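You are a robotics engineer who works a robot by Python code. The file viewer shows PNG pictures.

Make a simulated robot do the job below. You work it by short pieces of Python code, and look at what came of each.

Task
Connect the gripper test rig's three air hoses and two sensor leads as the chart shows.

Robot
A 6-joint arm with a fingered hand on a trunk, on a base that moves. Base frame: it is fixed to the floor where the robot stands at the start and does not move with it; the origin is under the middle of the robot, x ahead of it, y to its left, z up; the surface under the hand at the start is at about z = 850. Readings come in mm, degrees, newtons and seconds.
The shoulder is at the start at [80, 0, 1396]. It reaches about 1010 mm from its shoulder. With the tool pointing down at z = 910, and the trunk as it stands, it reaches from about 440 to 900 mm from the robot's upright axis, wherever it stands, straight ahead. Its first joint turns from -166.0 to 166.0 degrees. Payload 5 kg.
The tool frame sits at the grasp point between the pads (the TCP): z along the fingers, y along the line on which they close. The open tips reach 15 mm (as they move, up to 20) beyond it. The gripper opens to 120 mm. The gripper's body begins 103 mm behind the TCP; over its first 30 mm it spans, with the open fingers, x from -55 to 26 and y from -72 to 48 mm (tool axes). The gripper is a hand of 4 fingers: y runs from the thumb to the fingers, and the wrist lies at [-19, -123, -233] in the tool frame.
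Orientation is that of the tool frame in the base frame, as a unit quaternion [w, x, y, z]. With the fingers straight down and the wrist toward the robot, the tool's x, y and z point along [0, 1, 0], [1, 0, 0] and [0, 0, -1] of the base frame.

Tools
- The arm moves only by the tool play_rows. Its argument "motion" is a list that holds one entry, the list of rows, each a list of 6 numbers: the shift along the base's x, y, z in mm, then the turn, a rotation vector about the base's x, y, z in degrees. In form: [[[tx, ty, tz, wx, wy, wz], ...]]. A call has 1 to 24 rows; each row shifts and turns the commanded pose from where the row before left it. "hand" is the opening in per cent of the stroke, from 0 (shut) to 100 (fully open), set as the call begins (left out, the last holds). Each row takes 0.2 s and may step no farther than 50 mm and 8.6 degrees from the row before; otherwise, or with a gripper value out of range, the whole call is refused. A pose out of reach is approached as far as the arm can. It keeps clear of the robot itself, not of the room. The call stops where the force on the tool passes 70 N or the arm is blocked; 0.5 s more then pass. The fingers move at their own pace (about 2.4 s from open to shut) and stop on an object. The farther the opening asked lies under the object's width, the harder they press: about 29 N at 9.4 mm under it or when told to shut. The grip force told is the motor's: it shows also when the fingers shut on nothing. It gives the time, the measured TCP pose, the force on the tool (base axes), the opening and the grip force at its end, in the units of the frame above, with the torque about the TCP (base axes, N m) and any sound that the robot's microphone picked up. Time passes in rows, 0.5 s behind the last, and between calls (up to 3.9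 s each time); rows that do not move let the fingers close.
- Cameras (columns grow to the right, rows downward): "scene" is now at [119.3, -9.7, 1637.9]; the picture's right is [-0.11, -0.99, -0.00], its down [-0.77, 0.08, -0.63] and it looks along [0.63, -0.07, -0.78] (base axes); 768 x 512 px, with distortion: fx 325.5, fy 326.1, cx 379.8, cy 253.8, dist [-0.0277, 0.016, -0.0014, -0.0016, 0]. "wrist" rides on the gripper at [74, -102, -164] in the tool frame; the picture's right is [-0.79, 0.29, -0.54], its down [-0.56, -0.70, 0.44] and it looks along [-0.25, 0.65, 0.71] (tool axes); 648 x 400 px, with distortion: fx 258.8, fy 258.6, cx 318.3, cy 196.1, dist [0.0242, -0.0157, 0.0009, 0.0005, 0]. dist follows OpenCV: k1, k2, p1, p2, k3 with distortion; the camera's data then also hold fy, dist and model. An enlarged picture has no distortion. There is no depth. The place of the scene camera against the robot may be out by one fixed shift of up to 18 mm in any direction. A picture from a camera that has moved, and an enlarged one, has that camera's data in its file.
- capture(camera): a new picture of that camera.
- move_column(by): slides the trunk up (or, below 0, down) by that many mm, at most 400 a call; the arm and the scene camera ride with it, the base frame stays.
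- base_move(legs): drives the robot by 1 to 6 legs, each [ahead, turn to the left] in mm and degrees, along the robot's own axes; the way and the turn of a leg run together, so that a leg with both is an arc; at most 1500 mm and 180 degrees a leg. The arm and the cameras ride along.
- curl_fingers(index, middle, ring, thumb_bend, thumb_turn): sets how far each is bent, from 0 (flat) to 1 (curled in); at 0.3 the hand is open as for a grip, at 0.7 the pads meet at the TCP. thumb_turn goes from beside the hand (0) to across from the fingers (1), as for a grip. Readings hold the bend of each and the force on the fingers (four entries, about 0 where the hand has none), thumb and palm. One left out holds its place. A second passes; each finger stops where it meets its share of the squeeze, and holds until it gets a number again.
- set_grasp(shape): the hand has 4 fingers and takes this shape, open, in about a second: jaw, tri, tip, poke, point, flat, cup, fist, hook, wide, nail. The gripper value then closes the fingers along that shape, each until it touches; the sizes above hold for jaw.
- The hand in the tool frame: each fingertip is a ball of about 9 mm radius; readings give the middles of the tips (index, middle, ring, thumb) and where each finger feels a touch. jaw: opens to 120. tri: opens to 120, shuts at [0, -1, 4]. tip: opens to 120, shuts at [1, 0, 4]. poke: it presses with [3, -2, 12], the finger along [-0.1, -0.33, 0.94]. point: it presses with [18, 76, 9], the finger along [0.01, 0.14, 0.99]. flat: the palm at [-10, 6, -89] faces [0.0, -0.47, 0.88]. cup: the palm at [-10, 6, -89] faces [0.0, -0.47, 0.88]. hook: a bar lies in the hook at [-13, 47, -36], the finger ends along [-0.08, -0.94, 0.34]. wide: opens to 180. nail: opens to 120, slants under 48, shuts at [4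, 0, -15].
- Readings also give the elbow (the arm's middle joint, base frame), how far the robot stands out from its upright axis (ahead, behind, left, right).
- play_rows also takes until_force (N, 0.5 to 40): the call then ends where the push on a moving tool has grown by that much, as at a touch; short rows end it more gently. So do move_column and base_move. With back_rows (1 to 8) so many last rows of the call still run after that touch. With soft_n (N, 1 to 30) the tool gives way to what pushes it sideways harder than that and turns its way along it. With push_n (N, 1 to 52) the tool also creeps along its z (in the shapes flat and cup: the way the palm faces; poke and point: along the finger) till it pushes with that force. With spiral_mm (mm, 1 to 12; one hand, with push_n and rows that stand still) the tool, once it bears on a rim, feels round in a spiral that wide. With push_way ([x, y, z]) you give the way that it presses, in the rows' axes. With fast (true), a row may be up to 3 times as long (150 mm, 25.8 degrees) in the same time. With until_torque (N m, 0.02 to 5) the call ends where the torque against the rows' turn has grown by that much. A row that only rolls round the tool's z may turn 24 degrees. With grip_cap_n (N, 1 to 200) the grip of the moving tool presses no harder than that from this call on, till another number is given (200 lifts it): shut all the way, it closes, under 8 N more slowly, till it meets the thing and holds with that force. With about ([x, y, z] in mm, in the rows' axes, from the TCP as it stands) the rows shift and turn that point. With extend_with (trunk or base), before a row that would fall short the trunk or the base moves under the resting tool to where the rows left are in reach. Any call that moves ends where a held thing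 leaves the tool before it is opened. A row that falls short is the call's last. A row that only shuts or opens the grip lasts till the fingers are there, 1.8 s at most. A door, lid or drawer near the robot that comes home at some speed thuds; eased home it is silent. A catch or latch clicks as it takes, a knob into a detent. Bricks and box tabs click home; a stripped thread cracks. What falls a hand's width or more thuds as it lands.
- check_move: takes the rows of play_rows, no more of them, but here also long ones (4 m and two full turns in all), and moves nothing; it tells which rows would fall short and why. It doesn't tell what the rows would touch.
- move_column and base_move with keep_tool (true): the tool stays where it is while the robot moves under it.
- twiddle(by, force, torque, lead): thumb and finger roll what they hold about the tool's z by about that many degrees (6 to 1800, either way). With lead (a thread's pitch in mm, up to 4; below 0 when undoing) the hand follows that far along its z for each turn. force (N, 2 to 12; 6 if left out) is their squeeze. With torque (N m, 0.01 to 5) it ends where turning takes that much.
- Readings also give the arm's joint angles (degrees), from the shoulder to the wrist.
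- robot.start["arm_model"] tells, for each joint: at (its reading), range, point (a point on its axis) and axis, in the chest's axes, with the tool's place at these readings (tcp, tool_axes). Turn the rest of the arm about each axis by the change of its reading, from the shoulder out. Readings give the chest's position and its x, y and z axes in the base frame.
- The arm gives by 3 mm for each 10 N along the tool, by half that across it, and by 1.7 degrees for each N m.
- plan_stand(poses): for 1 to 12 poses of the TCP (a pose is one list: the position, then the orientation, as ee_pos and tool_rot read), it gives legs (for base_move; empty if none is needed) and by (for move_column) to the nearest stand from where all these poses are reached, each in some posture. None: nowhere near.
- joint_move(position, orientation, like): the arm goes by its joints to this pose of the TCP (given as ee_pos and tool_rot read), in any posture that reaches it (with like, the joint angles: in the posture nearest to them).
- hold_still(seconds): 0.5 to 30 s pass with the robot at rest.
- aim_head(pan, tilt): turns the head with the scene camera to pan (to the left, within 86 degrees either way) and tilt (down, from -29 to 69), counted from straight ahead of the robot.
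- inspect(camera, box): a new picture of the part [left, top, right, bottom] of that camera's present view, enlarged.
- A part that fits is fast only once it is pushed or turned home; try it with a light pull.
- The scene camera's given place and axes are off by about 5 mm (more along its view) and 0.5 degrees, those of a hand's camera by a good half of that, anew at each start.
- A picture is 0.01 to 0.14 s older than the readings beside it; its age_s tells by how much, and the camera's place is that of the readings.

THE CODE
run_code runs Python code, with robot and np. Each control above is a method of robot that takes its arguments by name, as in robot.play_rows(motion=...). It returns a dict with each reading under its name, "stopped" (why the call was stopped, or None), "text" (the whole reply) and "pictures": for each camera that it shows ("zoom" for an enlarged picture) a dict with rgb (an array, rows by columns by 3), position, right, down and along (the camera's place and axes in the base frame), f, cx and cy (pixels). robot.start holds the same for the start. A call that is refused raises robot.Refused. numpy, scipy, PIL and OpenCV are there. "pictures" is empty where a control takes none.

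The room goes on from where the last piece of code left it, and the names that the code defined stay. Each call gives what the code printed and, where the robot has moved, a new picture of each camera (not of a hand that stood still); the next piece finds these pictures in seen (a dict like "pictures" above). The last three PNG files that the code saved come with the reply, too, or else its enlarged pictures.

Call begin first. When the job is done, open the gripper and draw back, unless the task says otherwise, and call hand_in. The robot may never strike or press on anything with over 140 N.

Request:
begin()

```text
The code runs in /workdir/runs/start0.
time_s: 0.0
ee_pos: [509.2, -286.2, 1049.0]
tool_rot: [0.0, 0.707, 0.707, 0.0]
ft_force: [-0.8, 0.2, -0.4]
wrist_torque: [0.01, 0.01, -0.04]
grip_width: 119.7
finger_force: 0.0
shape: jaw
bend: [0.3, 0.3, 0.3, 0.3, 0.97]
finger forces: [0.0, 0.0, 0.0, 0.1, 0.0, 0.0]
fingertips: [[7.7, 68.2, 4.1], [-13.0, 68.6, 4.7], [-35.9, 69.1, -0.1], [0.4, -68.9, 2.5]]
joint angles: [44.9, 23.0, 0.0, 119.5, 27.3, -112.0, -27.6]
elbow: [218.1, -138.5, 1034.9]
trunk travel left (down, up): [-675.0, 165.0]
robot x, y, heading: [-1.8, 0.2, 0.2]
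stands out: [601.0, 296.0, 338.0, 359.0]
chest position: [-0.8, -0.9, 1393.9]
chest axes: [[1.0, 0.0, -0.0001], [0.0, 1.0, 0.0001], [0.0001, -0.0001, 1.0]]
head pan, tilt: [-6.1, 51.0]
at 0 s; pictures: scene, wrist
```

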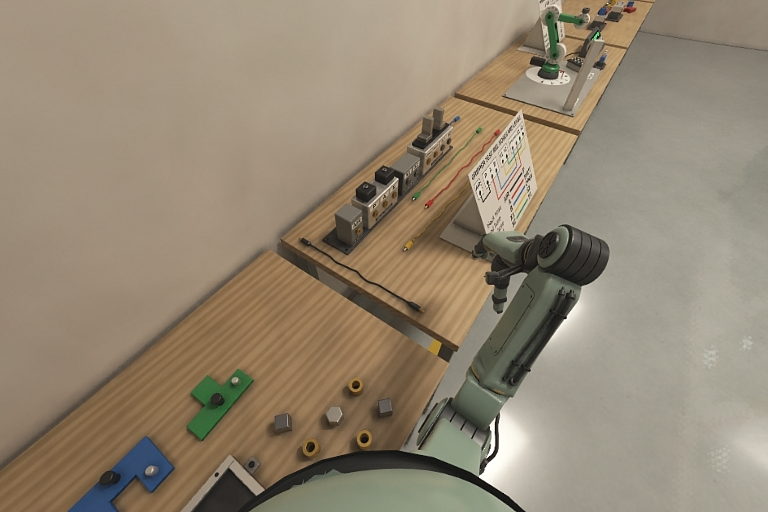

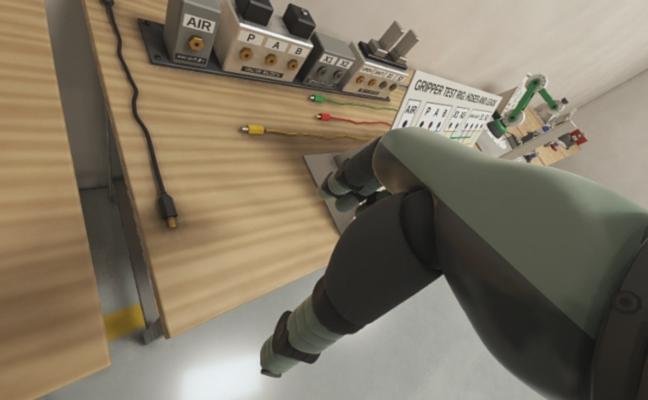

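```python
print(robot.start.keys())
print({k:v for k,v in robot.start.items() if k not in ('pictures',)})
for c,p in robot.start['pictures'].items():
    print(c,{k:v for k,v in p.items() if k!='rgb'})
r=robot.inspect(camera='scene',box=[440,100,570,250])
r=robot.inspect(camera='scene',box=[290,90,520,320])
print(r['text'])
```

```text
dict_keys(['stopped', 'text', 'time_s', 'ee_pos', 'tool_rot', 'ft_force', 'wrist_torque', 'grip_width', 'finger_force', 'shape', 'bend', 'finger forces', 'fingertips', 'joint angles', 'elbow', 'trunk travel left (down, up)', 'robot x, y, heading', 'stands out', 'chest position', 'chest axes', 'head pan, tilt', 'pictures', 'arm_model'])
{'stopped': None, 'text': 'time_s: 0.0\nee_pos: [509.2, -286.2, 1049.0]\ntool_rot: [0.0, 0.707, 0.707, 0.0]\nft_force: [-0.8, 0.2, -0.4]\nwrist_torque: [0.01, 0.01, -0.04]\ngrip_width: 119.7\nfinger_force: 0.0\nshape: jaw\nbend: [0.3, 0.3, 0.3, 0.3, 0.97]\nfinger forces: [0.0, 0.0, 0.0, 0.1, 0.0, 0.0]\nfingertips: [[7.7, 68.2, 4.1], [-13.0, 68.6, 4.7], [-35.9, 69.1, -0.1], [0.4, -68.9, 2.5]]\njoint angles: [44.9, 23.0, 0.0, 119.5, 27.3, -112.0, -27.6]\nelbow: [218.1, -138.5, 1034.9]\ntrunk travel left (down, up): [-675.0, 165.0]\nrobot x, y, heading: [-1.8, 0.2, 0.2]\nstands out: [601.0, 296.0, 338.0, 359.0]\nchest position: [-0.8, -0.9, 1393.9]\nchest axes: [[1.0, 0.0, -0.0001], [0.0, 1.0, 0.0001], [0.0001, -0.0001, 1.0]]\nhead pan, tilt: [-6.1, 51.0]', 'time_s': 0.0, 'ee_pos': [509.2, -286.2, 1049.0], 'tool_rot': [0.0, 0.707, 0.707, 0.0], 'ft_force': [-0.8, 0.2, -0.4], 'wrist_torque': [0.01, 0.01, -0.04], 'grip_width': 119.7, 'finger_force': 0.0, 'shape': 'jaw', 'bend': [0.3, 0.3, 0.3, 0.3, 0.97], 'finger forces': [0.0, 0.0, 0.0, 0.1, 0.0, 0.0], 'fingertips': [[7.7, 68.2, 4.1], [-13.0, 68.6, 4.7], [-35.9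, 69.1, -0.1], [0.4, -68.9, 2.5]], 'joint angles': [44.9, 23.0, 0.0, 119.5, 27.3, -112.0, -27.6], 'elbow': [218.1, -138.5, 1034.9], 'trunk travel left (down, up)': [-675.0, 165.0], 'robot x, y, heading': [-1.8, 0.2, 0.2], 'stands out': [601.0, 296.0, 338.0, 359.0], 'chest position': [-0.8, -0.9, 1393.9], 'chest axes': [[1.0, 0.0, -0.0001], [0.0, 1.0, 0.0001], [0.0001, -0.0001, 1.0]], 'head pan, tilt': [-6.1, 51.0], 'arm_model': {'at': [44.95, 23.0, 0.0, 119.52, 27.26, -112.01, -27.64], 'range': [[-164.0, 164.0], [-66.0, 124.0], [0.0, 0.0], [2.0, 147.0], [-164.0, 164.0], [-115.0, 115.0], [-172.0, 172.0]], 'point': [[79.9, 0.2, 105.1], [79.9, 0.1, 0.1], [113.7, -33.6, -112.3], [217.7, -137.4, -359.5], [286.3, -205.9, -296.8], [385.8, -305.2, -113.3], [427.9, -305.2, -169.3]], 'axis': [[0.0001, -0.0001, -1.0], [-0.7064, -0.7078, 0.0], [0.0, 0.0, 0.0], [-0.7064, -0.7078, 0.0], [0.4306, -0.4298, 0.7936], [-0.3708, -0.886, -0.2786], [0.6016, -0.0006, -0.7988]], 'slides': [False, False, False, False, False, False, False], 'tcp': [508.7, -285.9, -346.4], 'tool_axes': [[0.0002, 1.0, -0.0006], [1.0, -0.0002, -0.0003], [-0.0003, -0.0006, -1.0]]}}
scene {'position': array([ 119.3,   -9.7, 1637.9]), 'right': array([-1.055e-01, -9.944e-01, -1.000e-04]), 'down': array([-0.7728,  0.0821, -0.6294]), 'along': array([ 0.6259, -0.0663, -0.7771]), 'f': 325.5, 'cx': 379.8, 'cy': 253.8, 'fy': 326.1, 'dist': array([-0.0277,  0.016 , -0.0014, -0.0016,  0.    ]), 'model': 'radial', 'age_s': 0.022}
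wrist {'position': array([ 407.3, -214.8, 1213.7]), 'right': array([ 0.2897, -0.7889,  0.5421]), 'down': array([-0.7012, -0.5603, -0.4408]), 'along': array([ 0.6515, -0.2525, -0.7155]), 'f': 258.8, 'cx': 318.3, 'cy': 196.1, 'fy': 258.6, 'dist': array([ 0.0242, -0.0157,  0.0009,  0.0005,  0.    ]), 'model': 'radial', 'age_s': 0.033}
2.21 times; it has an f, cx and cy of its own
at 0 s; pictures: 002_zoom.png, 003_zoom.png
```

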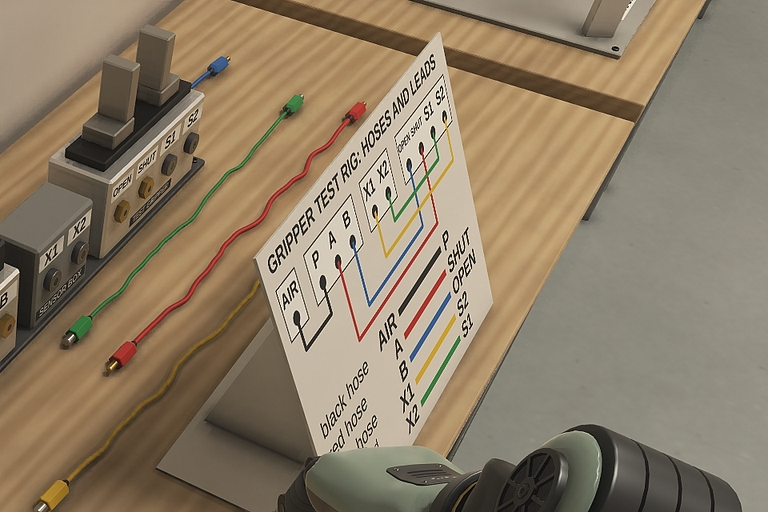

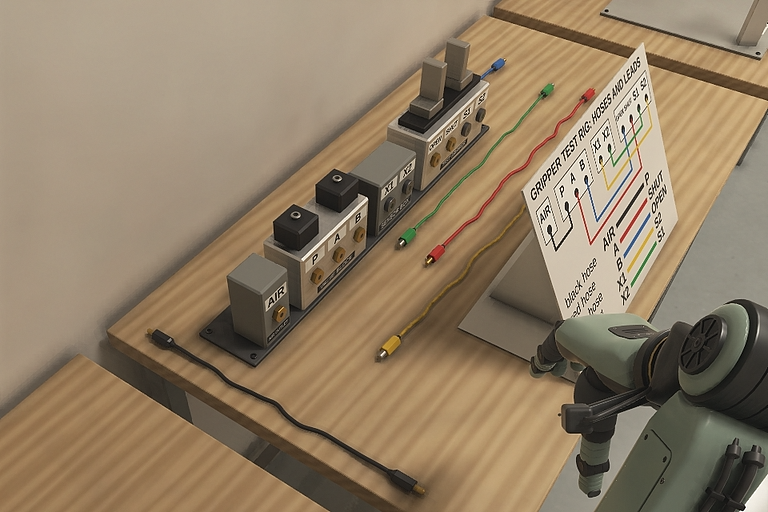

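```python
import cv2
from PIL import Image
from scipy.spatial.transform import Rotation as R
np.set_printoptions(precision=2,suppress=True,linewidth=160)
def Kof(p): return np.array([[p['f'],0,p['cx']],[0,p.get('fy',p['f']),p['cy']],[0,0,1.]])
def ray(p,u,v):
    d=p.get('dist')
    if d is None: d=np.zeros(5)
    x=cv2.undistortPoints(np.array([[[u,v]]],float),Kof(p),np.array(d,float))[0,0]
    w=np.array(p['right'])*x[0]+np.array(p['down'])*x[1]+np.array(p['along'])
    return np.array(p['position'],float),w/np.linalg.norm(w)
def onz(p,u,v,z=850):
    o,d=ray(p,u,v); return o+d*(z-o[2])/d[2]
def proj(p,X):
    X=np.atleast_2d(np.array(X,float))-p['position']
    c=np.c_[X@p['right'],X@p['down'],X@p['along']]
    d=p.get('dist')
    if d is None: d=np.zeros(5)
    uv,_=cv2.projectPoints(c,np.zeros(3),np.zeros(3),Kof(p),np.array(d,float))
    return uv[:,0]
def tri(obs):
    A=np.zeros((3,3));b=np.zeros(3);rs=[]
    for p,u,v in obs:
        o,d=ray(p,u,v);M=np.eye(3)-np.outer(d,d);A+=M;b+=M@o;rs.append((o,M))
    X=np.linalg.solve(A,b)
    return X,[float(np.linalg.norm(M@(X-o))) for o,M in rs]
S0=robot.start['pictures']['scene'];W0=robot.start['pictures']['wrist']
for n,(u,v) in dict(cornerFL=(458,347),cornerBL=(279,239),cornerFR=(580,131),cornerBR=(456,93),nbFR=(447,363),nb=(405,447),plate1=(322,243),plate2=(347,253),plate3=(453,148),blk1=(305,241),blk2=(415,306),yel=(408,245),red1=(428,204),red2=(496,133),grn1=(415,197),grn2=(478,131),blue=(456,119),chartbase=(439,236)).items():
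    print(n,onz(S0,u,v))
print(tri([(S0,458,347),(W0,167,339)]))
print(tri([(S0,415,306),(W0,168,208)]))
print(tri([(S0,408,245),(W0,255,129)]))
print(tri([(S0,428,204),(W0,324,117)]))
print(tri([(S0,415,197),(W0,318,99)]))
r=robot.inspect(camera='scene',box=[325,170,415,260])
r=robot.inspect(camera='scene',box=[385,100,485,210])
r=robot.inspect(camera='wrist',box=[140,0,430,150])
```

```text
cornerFL [ 430.35 -242.49  850.  ]
cornerBL [849.38 241.04 850.  ]
cornerFR [ 1369.95 -1059.63   850.  ]
cornerBR [1786.55 -588.66  850.  ]
nbFR [ 392.95 -205.1   850.  ]
nb [224.96 -74.88 850.  ]
plate1 [817.54 102.35 850.  ]
plate2 [767.88  24.52 850.  ]
plate3 [1294.45 -447.15  850.  ]
blk1 [831.84 156.85 850.  ]
blk2 [ 559.42 -154.09  850.  ]
yel [ 780.21 -170.07  850.  ]
red1 [ 962.11 -271.62  850.  ]
red2 [1390.71 -669.64  850.  ]
grn1 [1003.72 -232.02  850.  ]
grn2 [1414.78 -593.55  850.  ]
blue [1527.42 -520.98  850.  ]
chartbase [ 807.63 -276.97  850.  ]
(array([ 436.54, -245.89,  835.7 ]), [0.9884239338599584, 0.9884239338599793])
(array([ 562.44, -153.81,  848.83]), [2.171607195671719, 2.171607195671774])
(array([ 784.29, -171.6 ,  848.2 ]), [2.161438354034896, 2.1614383540350866])
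(array([ 971.31, -276.47,  843.67]), [2.8190172671822253, 2.8190172671822773])
(array([1016.42, -238.71,  842.78]), [4.991529117744271, 4.991529117744406])
at 0 s; pictures: 004_zoom.png, 005_zoom.png, 006_zoom.png
```

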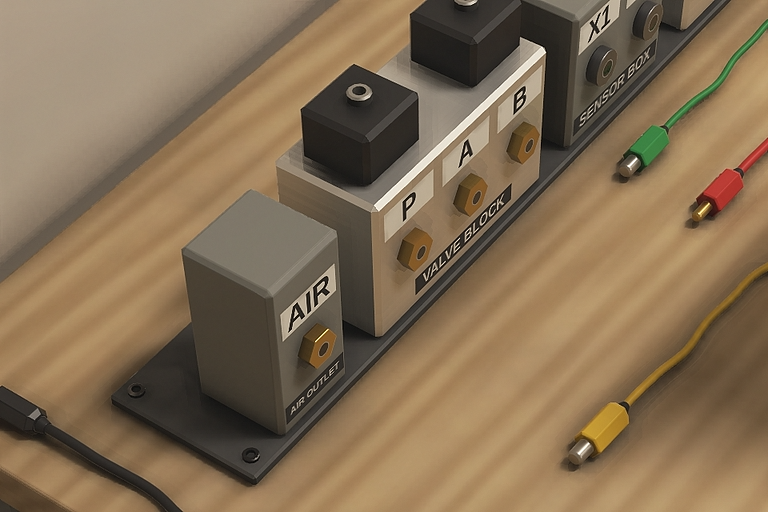

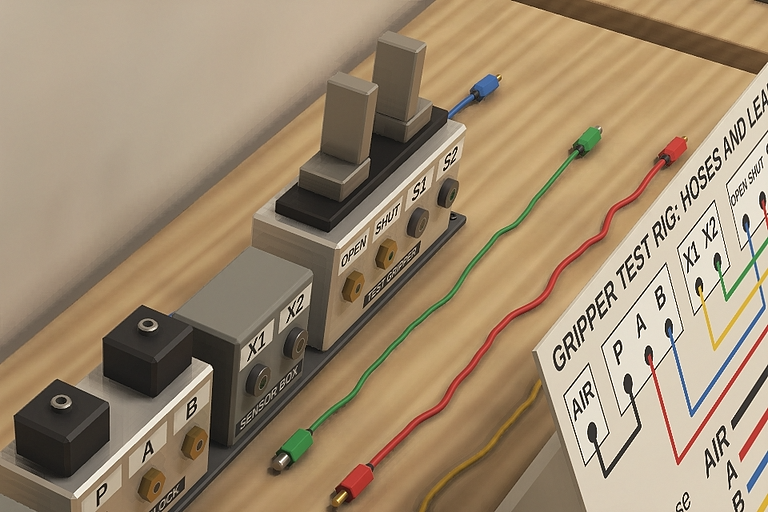

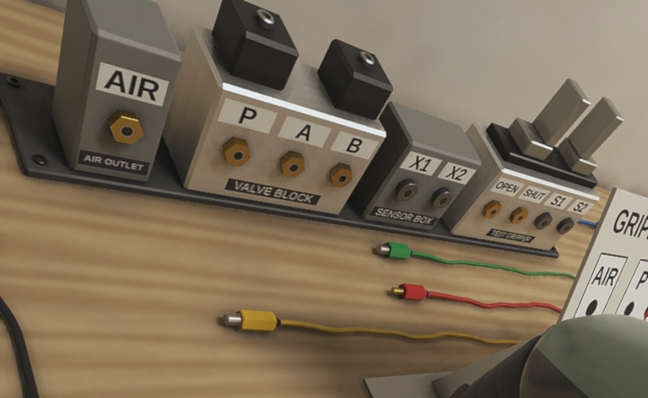

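```python
def save(name,rgb): Image.fromarray(np.asarray(rgb).astype(np.uint8)).save(name)
looks={}
for i,(pan,tilt) in enumerate([(-80,60),(80,65),(-45,35)]):
    r=robot.aim_head(pan=pan,tilt=tilt)
    p=r['pictures'].get('scene') or robot.capture(camera='scene')['pictures']['scene']
    looks[i]=p; save(f'look{i}.png',p['rgb'])
print(r['text'])
```

```text
time_s: 7.2
ee_pos: [509.2, -286.3, 1049.0]
tool_rot: [0.0, 0.707, 0.707, 0.0]
ft_force: [0.2, 0.3, 0.4]
wrist_torque: [0.01, -0.04, 0.01]
grip_width: 119.7
finger_force: 0.1
shape: jaw
bend: [0.3, 0.3, 0.3, 0.3, 0.97]
finger forces: [0.0, 0.0, 0.0, 0.1, 0.0, 0.0]
fingertips: [[7.7, 68.2, 4.1], [-13.0, 68.6, 4.7], [-35.9, 69.1, -0.1], [0.4, -68.9, 2.5]]
joint angles: [44.9, 23.0, 0.0, 119.5, 27.3, -112.0, -27.6]
elbow: [218.1, -138.5, 1034.9]
trunk travel left (down, up): [-675.0, 165.0]
robot x, y, heading: [-1.8, 0.2, 0.2]
stands out: [601.0, 296.0, 338.0, 359.0]
chest position: [-0.8, -1.0, 1393.9]
chest axes: [[1.0, 0.0, 0.0], [0.0, 1.0, 0.0001], [0.0, -0.0001, 1.0]]
head pan, tilt: [-44.9, 34.9]
at 7 s; pictures: scene, wrist, look0.png, look1.png, look2.png
```

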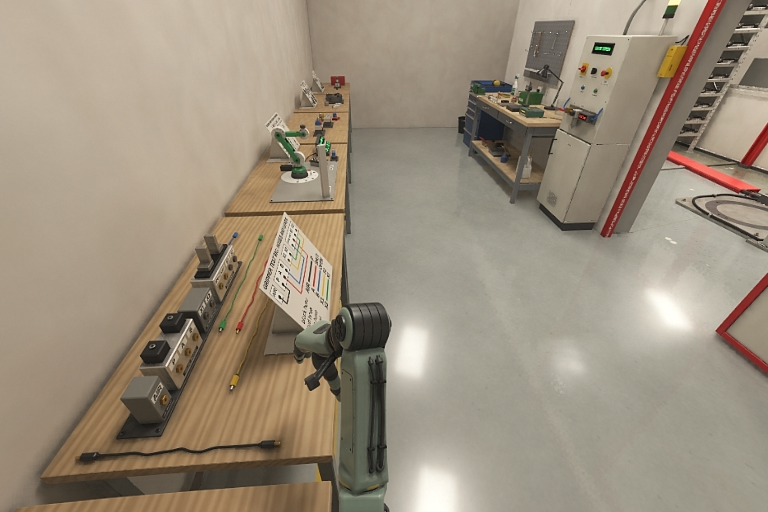

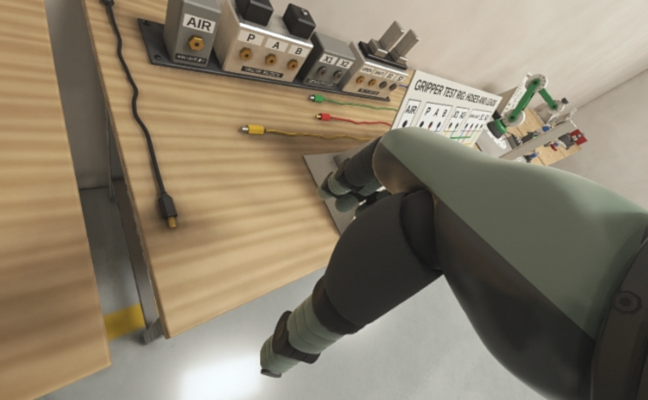

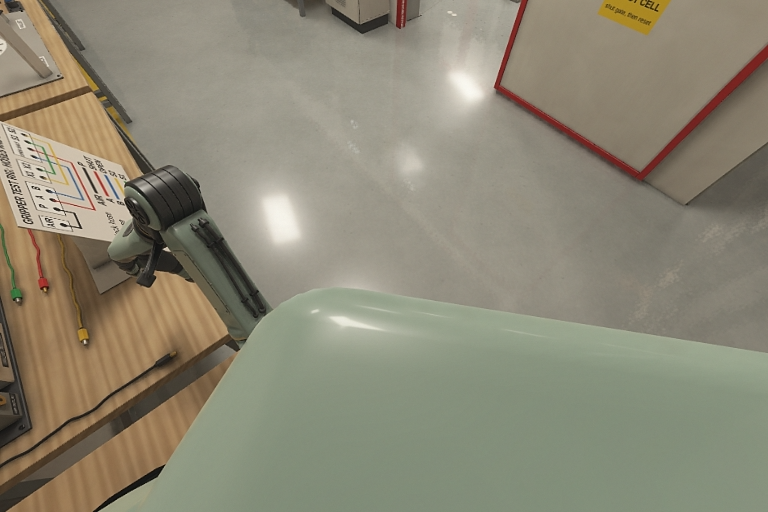

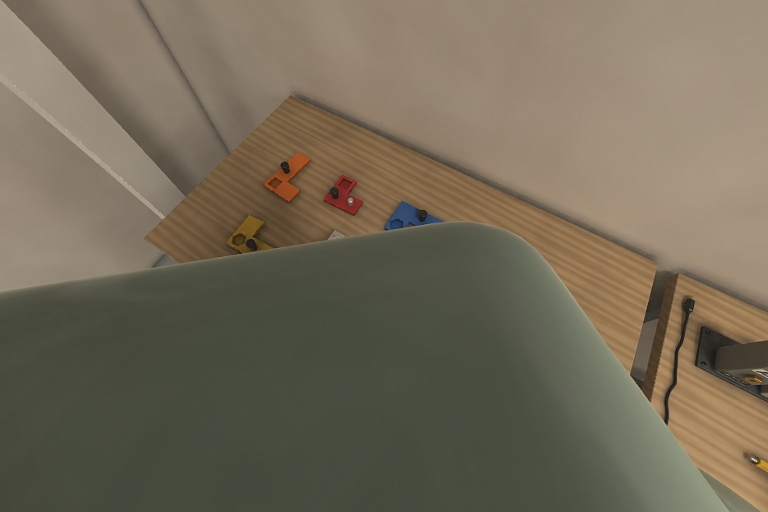

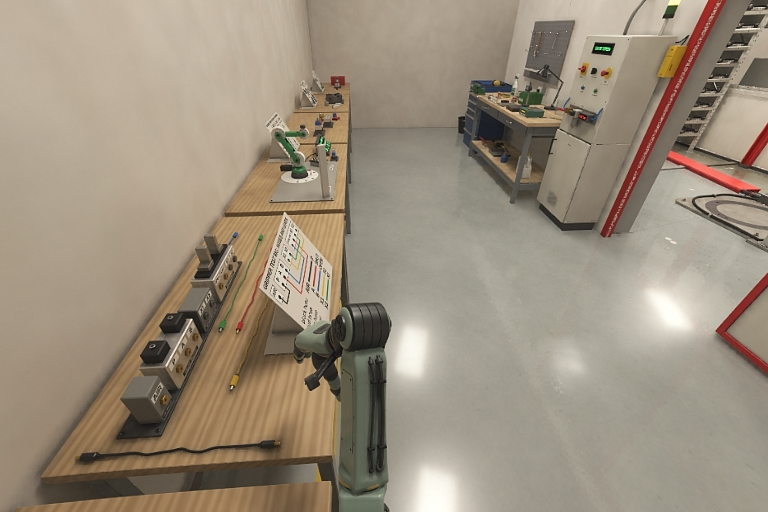

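```python
for i,(pan,tilt) in enumerate([(-86,30),(86,35),(0,69)]):
    r=robot.aim_head(pan=pan,tilt=tilt)
    p=r['pictures'].get('scene') or robot.capture(camera='scene')['pictures']['scene']
    looks[i+3]=p; save(f'look{i+3}.png',p['rgb'])
ZT=835
print(onz(looks[1],145,237,ZT),onz(looks[1],291,96,ZT),onz(looks[1],657,263,ZT))
print(onz(looks[0],495,88,0),onz(looks[0],642,180,0),onz(looks[0],688,204,0))
for uv in [(332,456),(41,477),(345,209),(225,212),(331,482)]: print(onz(looks[2],*uv,ZT))
print(tri([(S0,580,131),(looks[2],345,209)]),tri([(S0,458,347),(looks[2],332,456),(W0,167,339)]))
```

```text
[-517.94  591.25  835.  ] [ -89.4  1073.46  835.  ] [828.42 271.94 835.  ]
[ -456.33 -2710.02     0.  ] [-1433.31 -1865.12     0.  ] [-1679.39 -1701.       0.  ]
[ 433.77 -243.59  835.  ]
[861.95 244.03 835.  ]
[ 1388.19 -1083.25   835.  ]
[1825.95 -595.67  835.  ]
[ 392.39 -208.33  835.  ]
(array([ 1479.73, -1153.53,   778.31]), [2.2283445578500762, 2.2283445578506593]) (array([ 436.71, -245.84,  831.64]), [2.086389655532648, 2.06705097442466, 0.8343773229742688])
at 14 s; pictures: scene, wrist, look3.png, look4.png, look5.png
```

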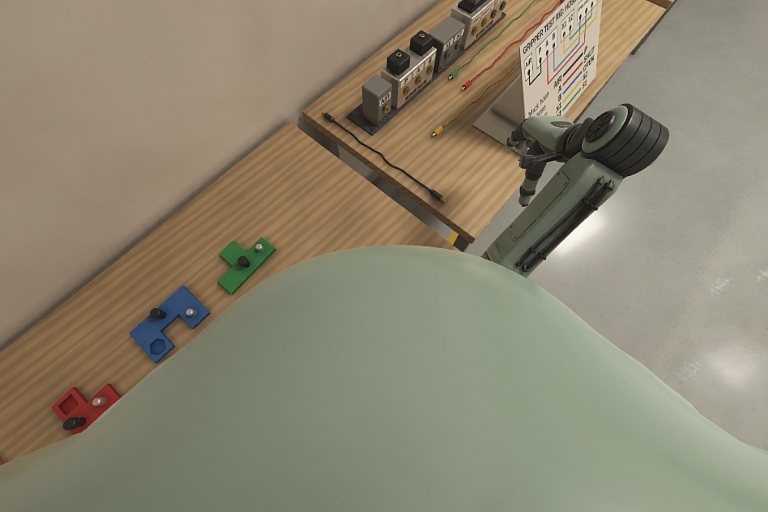

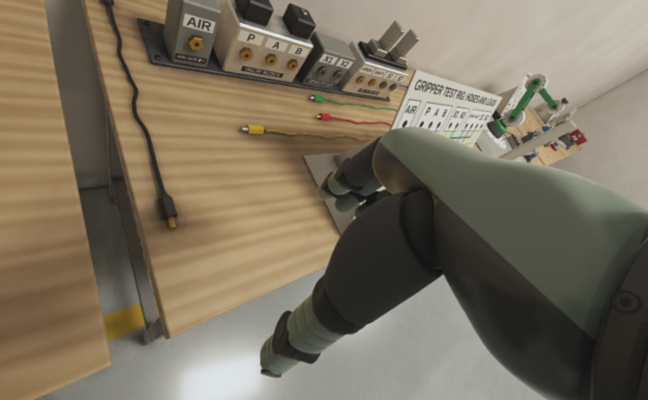

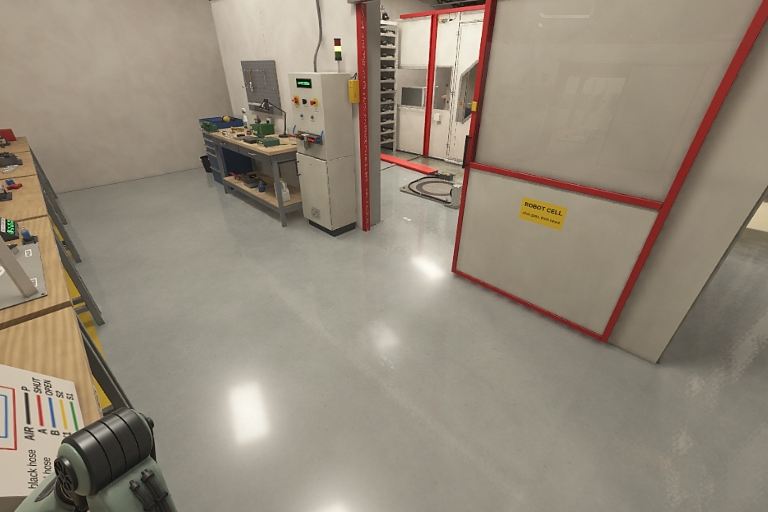

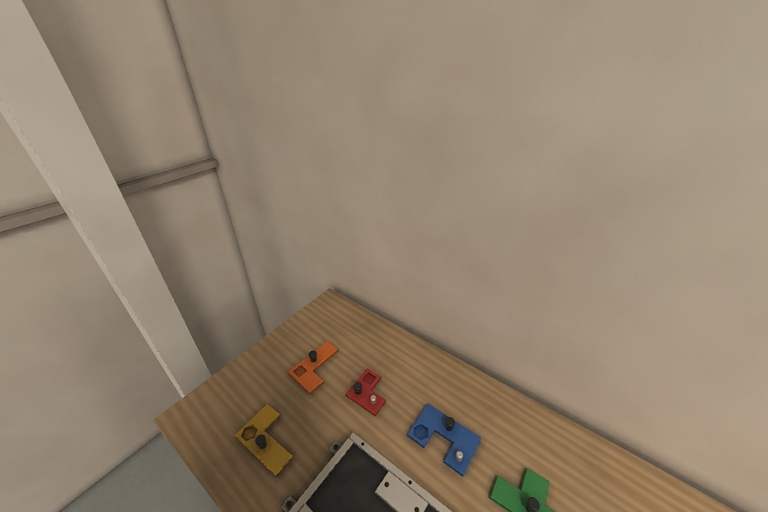

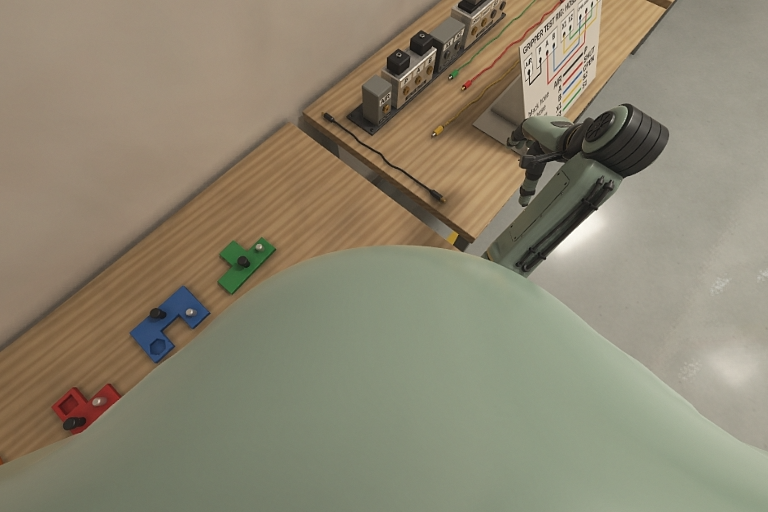

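```python
print('wall',onz(looks[4],60,512,0),onz(looks[4],160,433,0))
TH=np.radians(-41.2); BO=np.array([436.,-246.,0])
RB=np.array([[np.cos(TH),-np.sin(TH),0],[np.sin(TH),np.cos(TH),0],[0,0,1]])
def toB(X): return (np.array(X,float)-BO)@RB
def toW(X): return np.array(X,float)@RB.T+BO
print(toB(onz(looks[4],60,512,0)),toB(onz(looks[4],160,433,0)))
print('chart top L',toB(tri([(S0,468,175),(W0,416,70),(looks[2],260,288)])[0]),tri([(S0,468,175),(W0,416,70),(looks[2],260,288)])[1])
print('chart top R',toB(tri([(S0,521,110),(W0,502,97),(looks[2],285,213)])[0]))
robot.aim_head(pan=-10,tilt=48)
r=robot.move_column(by=150)
r=robot.base_move(legs=[[-400,0]])
print(r['text'])
```

```text
wall [-1258.05   690.09     0.  ] [-1003.57   987.87     0.  ]
[-1891.22  -411.52     0.  ] [-1895.89   -19.85     0.  ]
chart top L [ 294.34  176.92 1114.49] [2.015654463858998, 0.35848524761719297, 1.9146264450919364]
chart top R [ 709.56  183.24 1112.58]
time_s: 20.4
ee_pos: [106.5, -284.5, 1198.9]
tool_rot: [-0.001, 0.705, 0.709, 0.0]
ft_force: [-0.2, 0.0, 0.1]
wrist_torque: [0.0, -0.04, -0.02]
grip_width: 119.7
finger_force: 0.1
shape: jaw
bend: [0.3, 0.3, 0.3, 0.3, 0.97]
finger forces: [0.0, 0.0, 0.0, 0.0, 0.0, 0.0]
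fingertips: [[7.7, 68.2, 4.1], [-13.0, 68.6, 4.7], [-35.9, 69.1, -0.1], [0.4, -68.9, 2.5]]
joint angles: [45.0, 23.1, 0.0, 119.5, 27.3, -112.1, -27.6]
elbow: [-184.5, -138.1, 1187.6]
trunk travel left (down, up): [-825.0, 15.0]
robot x, y, heading: [-404.9, -1.4, 0.2]
stands out: [600.0, 296.0, 338.0, 359.0]
chest position: [-404.6, -2.6, 1544.6]
chest axes: [[1.0, 0.0058, 0.0009], [-0.0058, 1.0, 0.0001], [-0.0009, -0.0001, 1.0]]
head pan, tilt: [-10.0, 47.9]
at 20 s; pictures: scene, wrist
```

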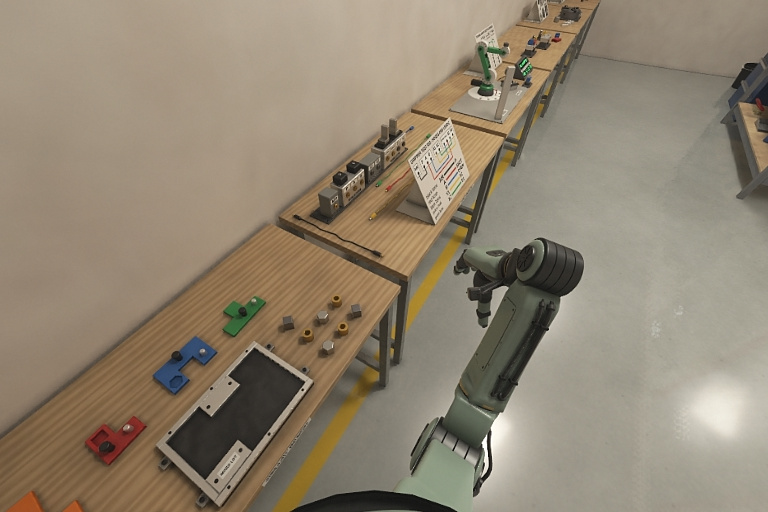

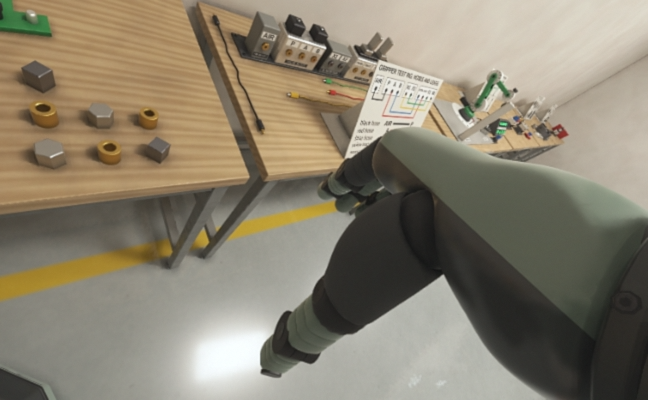

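```python
def basepose(r):
    x,y,h=r['robot x, y, heading']; b=toB([x,y,0]); return b[0],b[1],h+41.2
r=robot.base_move(legs=[[-250,0],[0,-41.4]])
print(basepose(r),r['stopped'])
u,v,h=basepose(r)
r=robot.base_move(legs=[[500-u,0]])
print(basepose(r),r['stopped'])
u,v,h=basepose(r)
r=robot.base_move(legs=[[0,90-h]])
print(basepose(r),r['stopped'])
r=robot.aim_head(pan=0,tilt=45)
print(r['text'])
```

```text
(np.float64(-979.6296088894412), np.float64(-534.1091642980119), -0.3999999999999986) None
(np.float64(471.00202095557495), np.float64(-543.7903054080351), -0.5) None
(np.float64(466.20478836466185), np.float64(-545.5976679805925), 92.6) None
time_s: 38.5
ee_pos: [973.0, -748.1, 1199.4]
tool_rot: [0.0, 0.331, 0.944, 0.0]
ft_force: [-0.3, -0.7, -0.1]
wrist_torque: [-0.01, 0.01, -0.01]
grip_width: 119.7
finger_force: 0.1
shape: jaw
bend: [0.3, 0.3, 0.3, 0.3, 0.97]
finger forces: [0.1, 0.1, 0.1, 0.0, 0.0, 0.0]
fingertips: [[7.7, 68.2, 4.1], [-13.0, 68.6, 4.7], [-35.9, 69.1, -0.1], [0.4, -68.9, 2.5]]
joint angles: [45.0, 23.1, 0.0, 119.4, 27.3, -112.0, -27.6]
elbow: [672.9, -882.9, 1187.5]
trunk travel left (down, up): [-825.0, 15.0]
robot x, y, heading: [427.4, -963.6, 51.3]
stands out: [601.0, 296.0, 338.0, 359.0]
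chest position: [431.2, -965.3, 1545.4]
chest axes: [[0.6264, 0.7795, -0.0001], [-0.7795, 0.6264, 0.0001], [0.0001, 0.0, 1.0]]
head pan, tilt: [0.0, 44.9]
at 39 s; pictures: scene, wrist
```

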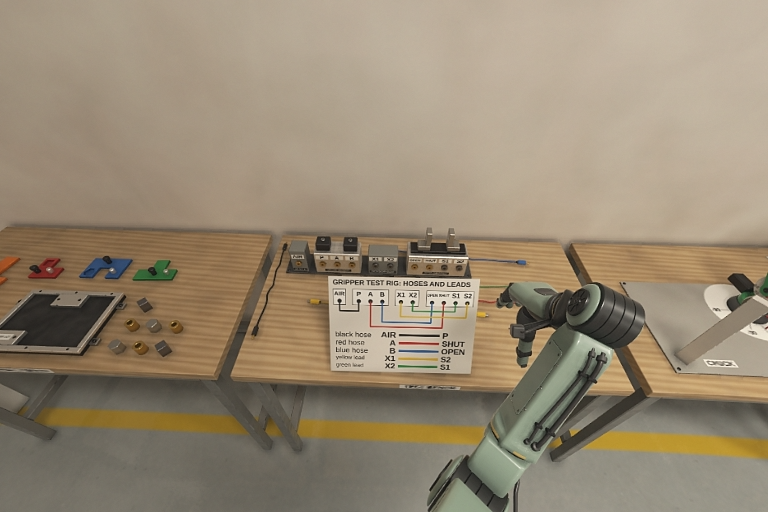

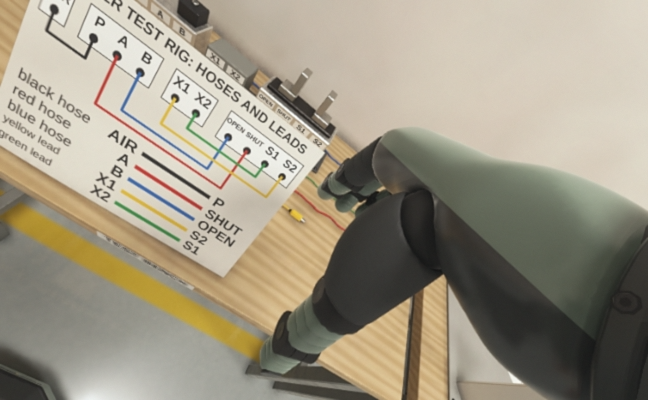

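```python
S1=seen['scene'];W1=seen['wrist']
r=robot.inspect(camera='scene',box=[320,268,490,395])
r=robot.inspect(camera='scene',box=[275,205,405,292]);Za=r['pictures']['zoom']
r=robot.inspect(camera='scene',box=[395,205,535,298]);Zb=r['pictures']['zoom']
print({k:v for k,v in Za.items() if k!='rgb'})
```

```text
{'position': array([ 510.2, -866.2, 1797.3]), 'right': array([ 0.78, -0.63, -0.  ]), 'down': array([-0.44, -0.55, -0.71]), 'along': array([ 0.44,  0.55, -0.71]), 'f': 1915.6, 'cx': 618.5, 'cy': 286.5, 'age_s': 0.049}
at 39 s; pictures: 030_zoom.png, 031_zoom.png, 032_zoom.png
```

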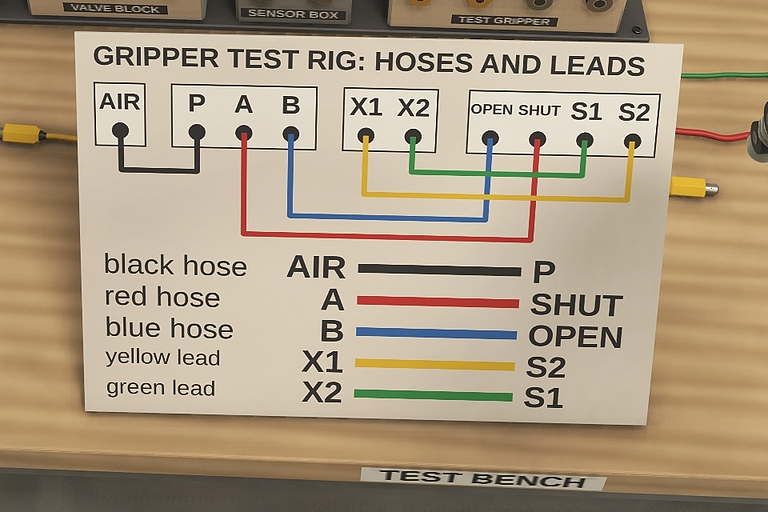

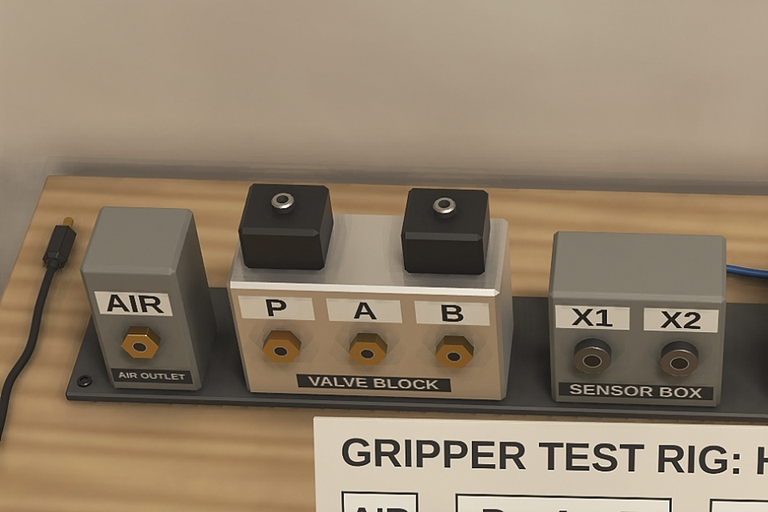

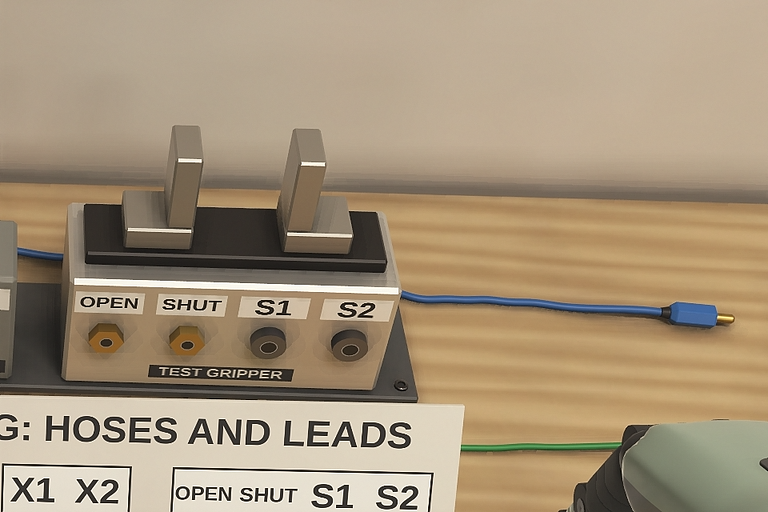

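```python
import os,json
print(sorted(os.listdir('.')))
im=Image.open('004_zoom.png');print(im.info)
```

```text
['.link', '.mark', '.new', '.shown', 'look0.png', 'look1.png', 'look2.png', 'look3.png', 'look4.png', 'look5.png', 'now.json', 'pics', 'printed.txt']
Traceback (most recent call last):
  File "code8", line 3, in <module>
    im=Image.open('004_zoom.png');print(im.info)
FileNotFoundError: [Errno 2] No such file or directory: '004_zoom.png'
at 39 s; pictures: none, as the robot has not moved
```

```python
print(sorted(os.listdir('pics')))
im=Image.open('pics/004_zoom.png');print(im.info)
```

```text
['000_scene.json', '000_scene.png', '000_wrist.json', '000_wrist.png', '001_scene.json', '001_scene.png', '001_wrist.json', '001_wrist.png', '002_zoom.json', '002_zoom.png', '003_zoom.json', '003_zoom.png', '004_zoom.json', '004_zoom.png', '005_zoom.json', '005_zoom.png', '006_zoom.json', '006_zoom.png', '008_scene.json', '008_scene.png', '010_scene.json', '010_scene.png', '012_scene.json', '012_scene.png', '013_scene.json', '013_scene.png', '013_wrist.json', '013_wrist.png', '015_scene.json', '015_scene.png', '017_scene.json', '017_scene.png', '019_scene.json', '019_scene.png', '020_scene.json', '020_scene.png', '020_wrist.json', '020_wrist.png', '024_scene.json', '024_scene.png', '024_wrist.json', '024_wrist.png', '029_scene.json', '029_scene.png', '029_wrist.json', '029_wrist.png', '030_zoom.json', '030_zoom.png', '031_zoom.json', '031_zoom.png', '032_zoom.json', '032_zoom.png']
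{}
at 39 s; pictures: none, as the robot has not moved
```

```python
print(open('pics/004_zoom.json').read())
def load(n):
    d=json.load(open(f'pics/{n}.json'))
    d={k:(np.array(v) if isinstance(v,list) else v) for k,v in d.items()}
    d['rgb']=np.array(Image.open(f'pics/{n}.png').convert('RGB'));return d
Z4,Z5,Z6=load('004_zoom'),load('005_zoom'),load('006_zoom')
obs=dict(AIR=[(Z4,324,349),(Z6,127,131),(Za,139,347)],P=[(Z4,421,252),(Z6,238,155),(Za,280,351)],A=[(Z4,477,197),(Z6,294,168),(Za,367,354)],B=[(Z4,529,146),(Z6,343,178),(Za,454,356)],
X1=[(Z5,262,382),(Z6,410,193),(Za,593,361)],X2=[(Z5,299,346),(Z6,446,200),(Za,679,363)],OPEN=[(Z5,357,289),(Z6,495,212),(Zb,105,342)],SHUT=[(Z5,391,256),(Z6,521,217),(Zb,187,345)],S1=[(Z5,423,224),(Z6,545,223),(Zb,268,347)],S2=[(Z5,452,194),(Z6,567,228),(Zb,350,349)])
for k,o in obs.items():
    X,e=tri(o);X2,e2=tri([o[0],o[2]]);print(k,toB(X),np.array(e),toB(X2),np.array(e2))
for k,o in dict(jawL=[(Z5,364,90),(Zb,189,160)],jawR=[(Z5,413,49),(Zb,314,163)],solL=[(Z4,359,92),(Za,282,201),(Z6,265,17)],screwL=[(Z4,250,456),(Za,85,381),(Z6,39,159)],screwR=[(Z5,455,216),(Zb,401,385)],blue=[(Z5,487,87),(Zb,692,315)],cFL=[(S0,458,347),(S1,231,377)],chL=[(S0,468,175),(S1,329,275)],chR=[(S0,521,110),(S1,479,278)],chBR=[(S0,538,191),(S1,470,374)]).items():
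    X,e=tri(o);print(k,toB(X),np.array(e))
```

```text
{"position": [119.3, -9.7, 1637.9], "right": [-0.1055, -0.9944, -0.0001], "down": [-0.7728, 0.0821, -0.6294], "along": [0.6259, -0.0663, -0.7771], "f": 1852.3, "cx": 439.3, "cy": 476.7, "age_s": 0.022}
AIR [125.6  405.65 910.94] [3.93 4.27 3.04] [123.41 407.43 909.24] [2.5 2.5]
P [215.15 406.16 910.7 ] [3.76 3.4  2.65] [213.7  408.08 909.04] [2.55 2.55]
A [270.42 406.24 910.1 ] [3.71 3.05 2.41] [269.29 408.12 908.75] [2.55 2.55]
B [325.43 406.74 909.86] [3.48 3.06 2.03] [324.54 408.92 907.98] [2.13 2.13]
X1 [413.66 407.   909.37] [4.41 3.76 2.26] [412.98 409.97 906.95] [2.6 2.6]
X2 [467.79 406.68 910.04] [4.53 4.12 1.94] [467.46 410.25 906.73] [2.2 2.2]
OPEN [557.84 407.07 909.02] [4.01 3.71 1.29] [557.67 410.1  907.15] [1.98 1.98]
SHUT [613.57 407.7  908.44] [3.14 2.39 1.48] [613.61 409.72 907.15] [1.99 1.99]
S1 [668.82 407.74 908.24] [3.3  2.73 1.19] [668.58 409.42 908.08] [2.02 2.02]
S2 [724.72 408.82 907.4 ] [3.68 3.29 1.12] [724.54 410.87 907.21] [2.1 2.1]
jawL [ 602.93  447.85 1043.12] [3.11 3.11]
jawR [ 683.38  449.1  1041.72] [2.52 2.52]
solL [220.47 449.97 998.66] [3.86 2.37 3.75]
screwL [ 76.92 422.35 858.65] [4.   3.57 5.01]
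screwR [770.12 422.51 858.14] [1.51 1.51]
blue [994.54 502.19 856.83] [1.93 1.93]
cFL [ -3.72  -4.   840.85] [3.56 3.56]
chL [ 296.95  176.74 1114.71] [0.38 0.38]
chR [ 714.37  183.79 1112.7 ] [0.55 0.55]
chBR [718.57  28.88 846.49] [1.68 1.68]
at 39 s; pictures: none, as the robot has not moved
```

```python
def show(r,keys=('ee_pos','ft_force','grip_width','finger_force','bend','finger forces','fingertips','stopped')):
    print({k:r.get(k) for k in keys})
def still(n=1,**k): return robot.play_rows(motion=[[[0]*6]*n],**k)
ims=[]
for sh in ['tip','tri','nail']:
    r=robot.set_grasp(shape=sh);print(sh);show(r)
    r=still(6,hand=30);show(r)
    r=still(4,hand=13);show(r)
    w=robot.capture(camera='wrist')['pictures']['wrist']['rgb']
    z=robot.inspect(camera='scene',box=[470,260,640,380])['pictures']['zoom']['rgb']
    save(f'shape_{sh}.png',np.hstack([cv2.resize(w,(829,512)),z]))
```

```text
tip
{'ee_pos': [972.9, -748.1, 1199.5], 'ft_force': [0.1, 0.3, 0.1], 'grip_width': 113.0, 'finger_force': 0.2, 'bend': [0.31, 0.91, 0.93, 0.3, 0.97], 'finger forces': [0.0, 0.0, 0.1, 0.0, 0.1, 0.1], 'fingertips': [[-0.2, 68.0, 3.1], [-12.5, -3.8, -51.9], [-32.7, -8.9, -61.2], [-0.3, -70.1, 2.0]], 'stopped': None}
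{'ee_pos': [972.9, -748.0, 1199.4], 'ft_force': [0.4, 0.1, 0.7], 'grip_width': 35.3, 'finger_force': 0.0, 'bend': [0.57, 0.93, 0.95, 0.58, 1.0], 'finger forces': [0.0, 0.0, 0.1, 0.0, 0.0, 0.0], 'fingertips': [[1.2, 26.7, 5.4], [-11.7, -3.5, -55.7], [-32.7, -8.1, -65.4], [0.0, -28.6, 3.6]], 'stopped': None}
{'ee_pos': [972.9, -748.0, 1199.4], 'ft_force': [-0.2, 1.2, -0.8], 'grip_width': 12.3, 'finger_force': 0.1, 'bend': [0.64, 0.93, 0.95, 0.66, 1.0], 'finger forces': [0.0, 0.0, 0.0, 0.1, 0.1, 0.1], 'fingertips': [[1.7, 15.6, 5.0], [-10.9, -3.7, -56.0], [-33.0, -7.6, -66.0], [-0.8, -18.0, 3.6]], 'stopped': None}
tri
{'ee_pos': [972.9, -748.0, 1199.4], 'ft_force': [0.2, -0.8, 0.9], 'grip_width': 108.6, 'finger_force': 0.1, 'bend': [0.31, 0.36, 0.95, 0.34, 0.98], 'finger forces': [0.1, 0.0, 0.1, 0.0, 0.0, 0.0], 'fingertips': [[9.9, 67.9, 4.1], [-12.0, 60.8, 3.7], [-33.0, -7.6, -66.0], [0.3, -67.9, 2.4]], 'stopped': None}
{'ee_pos': [972.9, -748.0, 1199.4], 'ft_force': [-0.4, 1.0, -0.7], 'grip_width': 36.8, 'finger_force': 0.0, 'bend': [0.58, 0.58, 0.95, 0.57, 1.0], 'finger forces': [0.0, 0.0, 0.0, 0.0, 0.1, 0.1], 'fingertips': [[11.3, 27.7, 5.3], [-11.2, 27.1, 4.0], [-32.7, -9.0, -66.1], [0.9, -28.6, 3.3]], 'stopped': None}
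{'ee_pos': [972.9, -748.0, 1199.4], 'ft_force': [0.2, 0.4, -0.2], 'grip_width': 14.6, 'finger_force': 0.1, 'bend': [0.65, 0.65, 0.95, 0.66, 1.0], 'finger forces': [0.0, 0.0, 0.0, 0.0, 0.0, 0.1], 'fingertips': [[11.1, 16.5, 4.2], [-10.5, 16.5, 5.4], [-32.7, -9.0, -66.1], [-0.1, -18.0, 2.8]], 'stopped': None}
nail
{'ee_pos': [972.9, -748.0, 1199.5], 'ft_force': [0.2, 0.5, 0.4], 'grip_width': 110.8, 'finger_force': 0.1, 'bend': [0.32, 0.92, 0.95, 0.34, 0.98], 'finger forces': [0.1, 0.0, 0.0, 0.0, 0.1, 0.0], 'fingertips': [[1.8, 63.3, 5.4], [-11.4, -4.0, -53.4], [-32.7, -9.0, -66.1], [-0.2, -68.9, 2.7]], 'stopped': None}
{'ee_pos': [972.9, -748.0, 1199.4], 'ft_force': [0.3, -0.8, -0.1], 'grip_width': 35.5, 'finger_force': 0.0, 'bend': [0.7, 0.93, 0.95, 0.48, 1.0], 'finger forces': [0.0, 0.0, 0.0, 0.0, 0.0, 0.0], 'fingertips': [[2.8, 27.1, -15.1], [-12.4, -4.9, -55.5], [-32.7, -9.0, -66.1], [2.7, -28.1, -15.8]], 'stopped': None}
{'ee_pos': [972.9, -748.0, 1199.4], 'ft_force': [-0.3, -0.8, -0.5], 'grip_width': 15.7, 'finger_force': 0.0, 'bend': [0.73, 0.93, 0.95, 0.48, 1.0], 'finger forces': [0.1, 0.0, 0.1, 0.0, 0.0, 0.1], 'fingertips': [[3.5, 17.4, -14.4], [-10.6, -4.4, -55.5], [-32.7, -8.0, -65.6], [2.9, -18.6, -16.2]], 'stopped': None}
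at 57 s; pictures: scene, wrist, shape_tip.png, shape_tri.png, shape_nail.png
```

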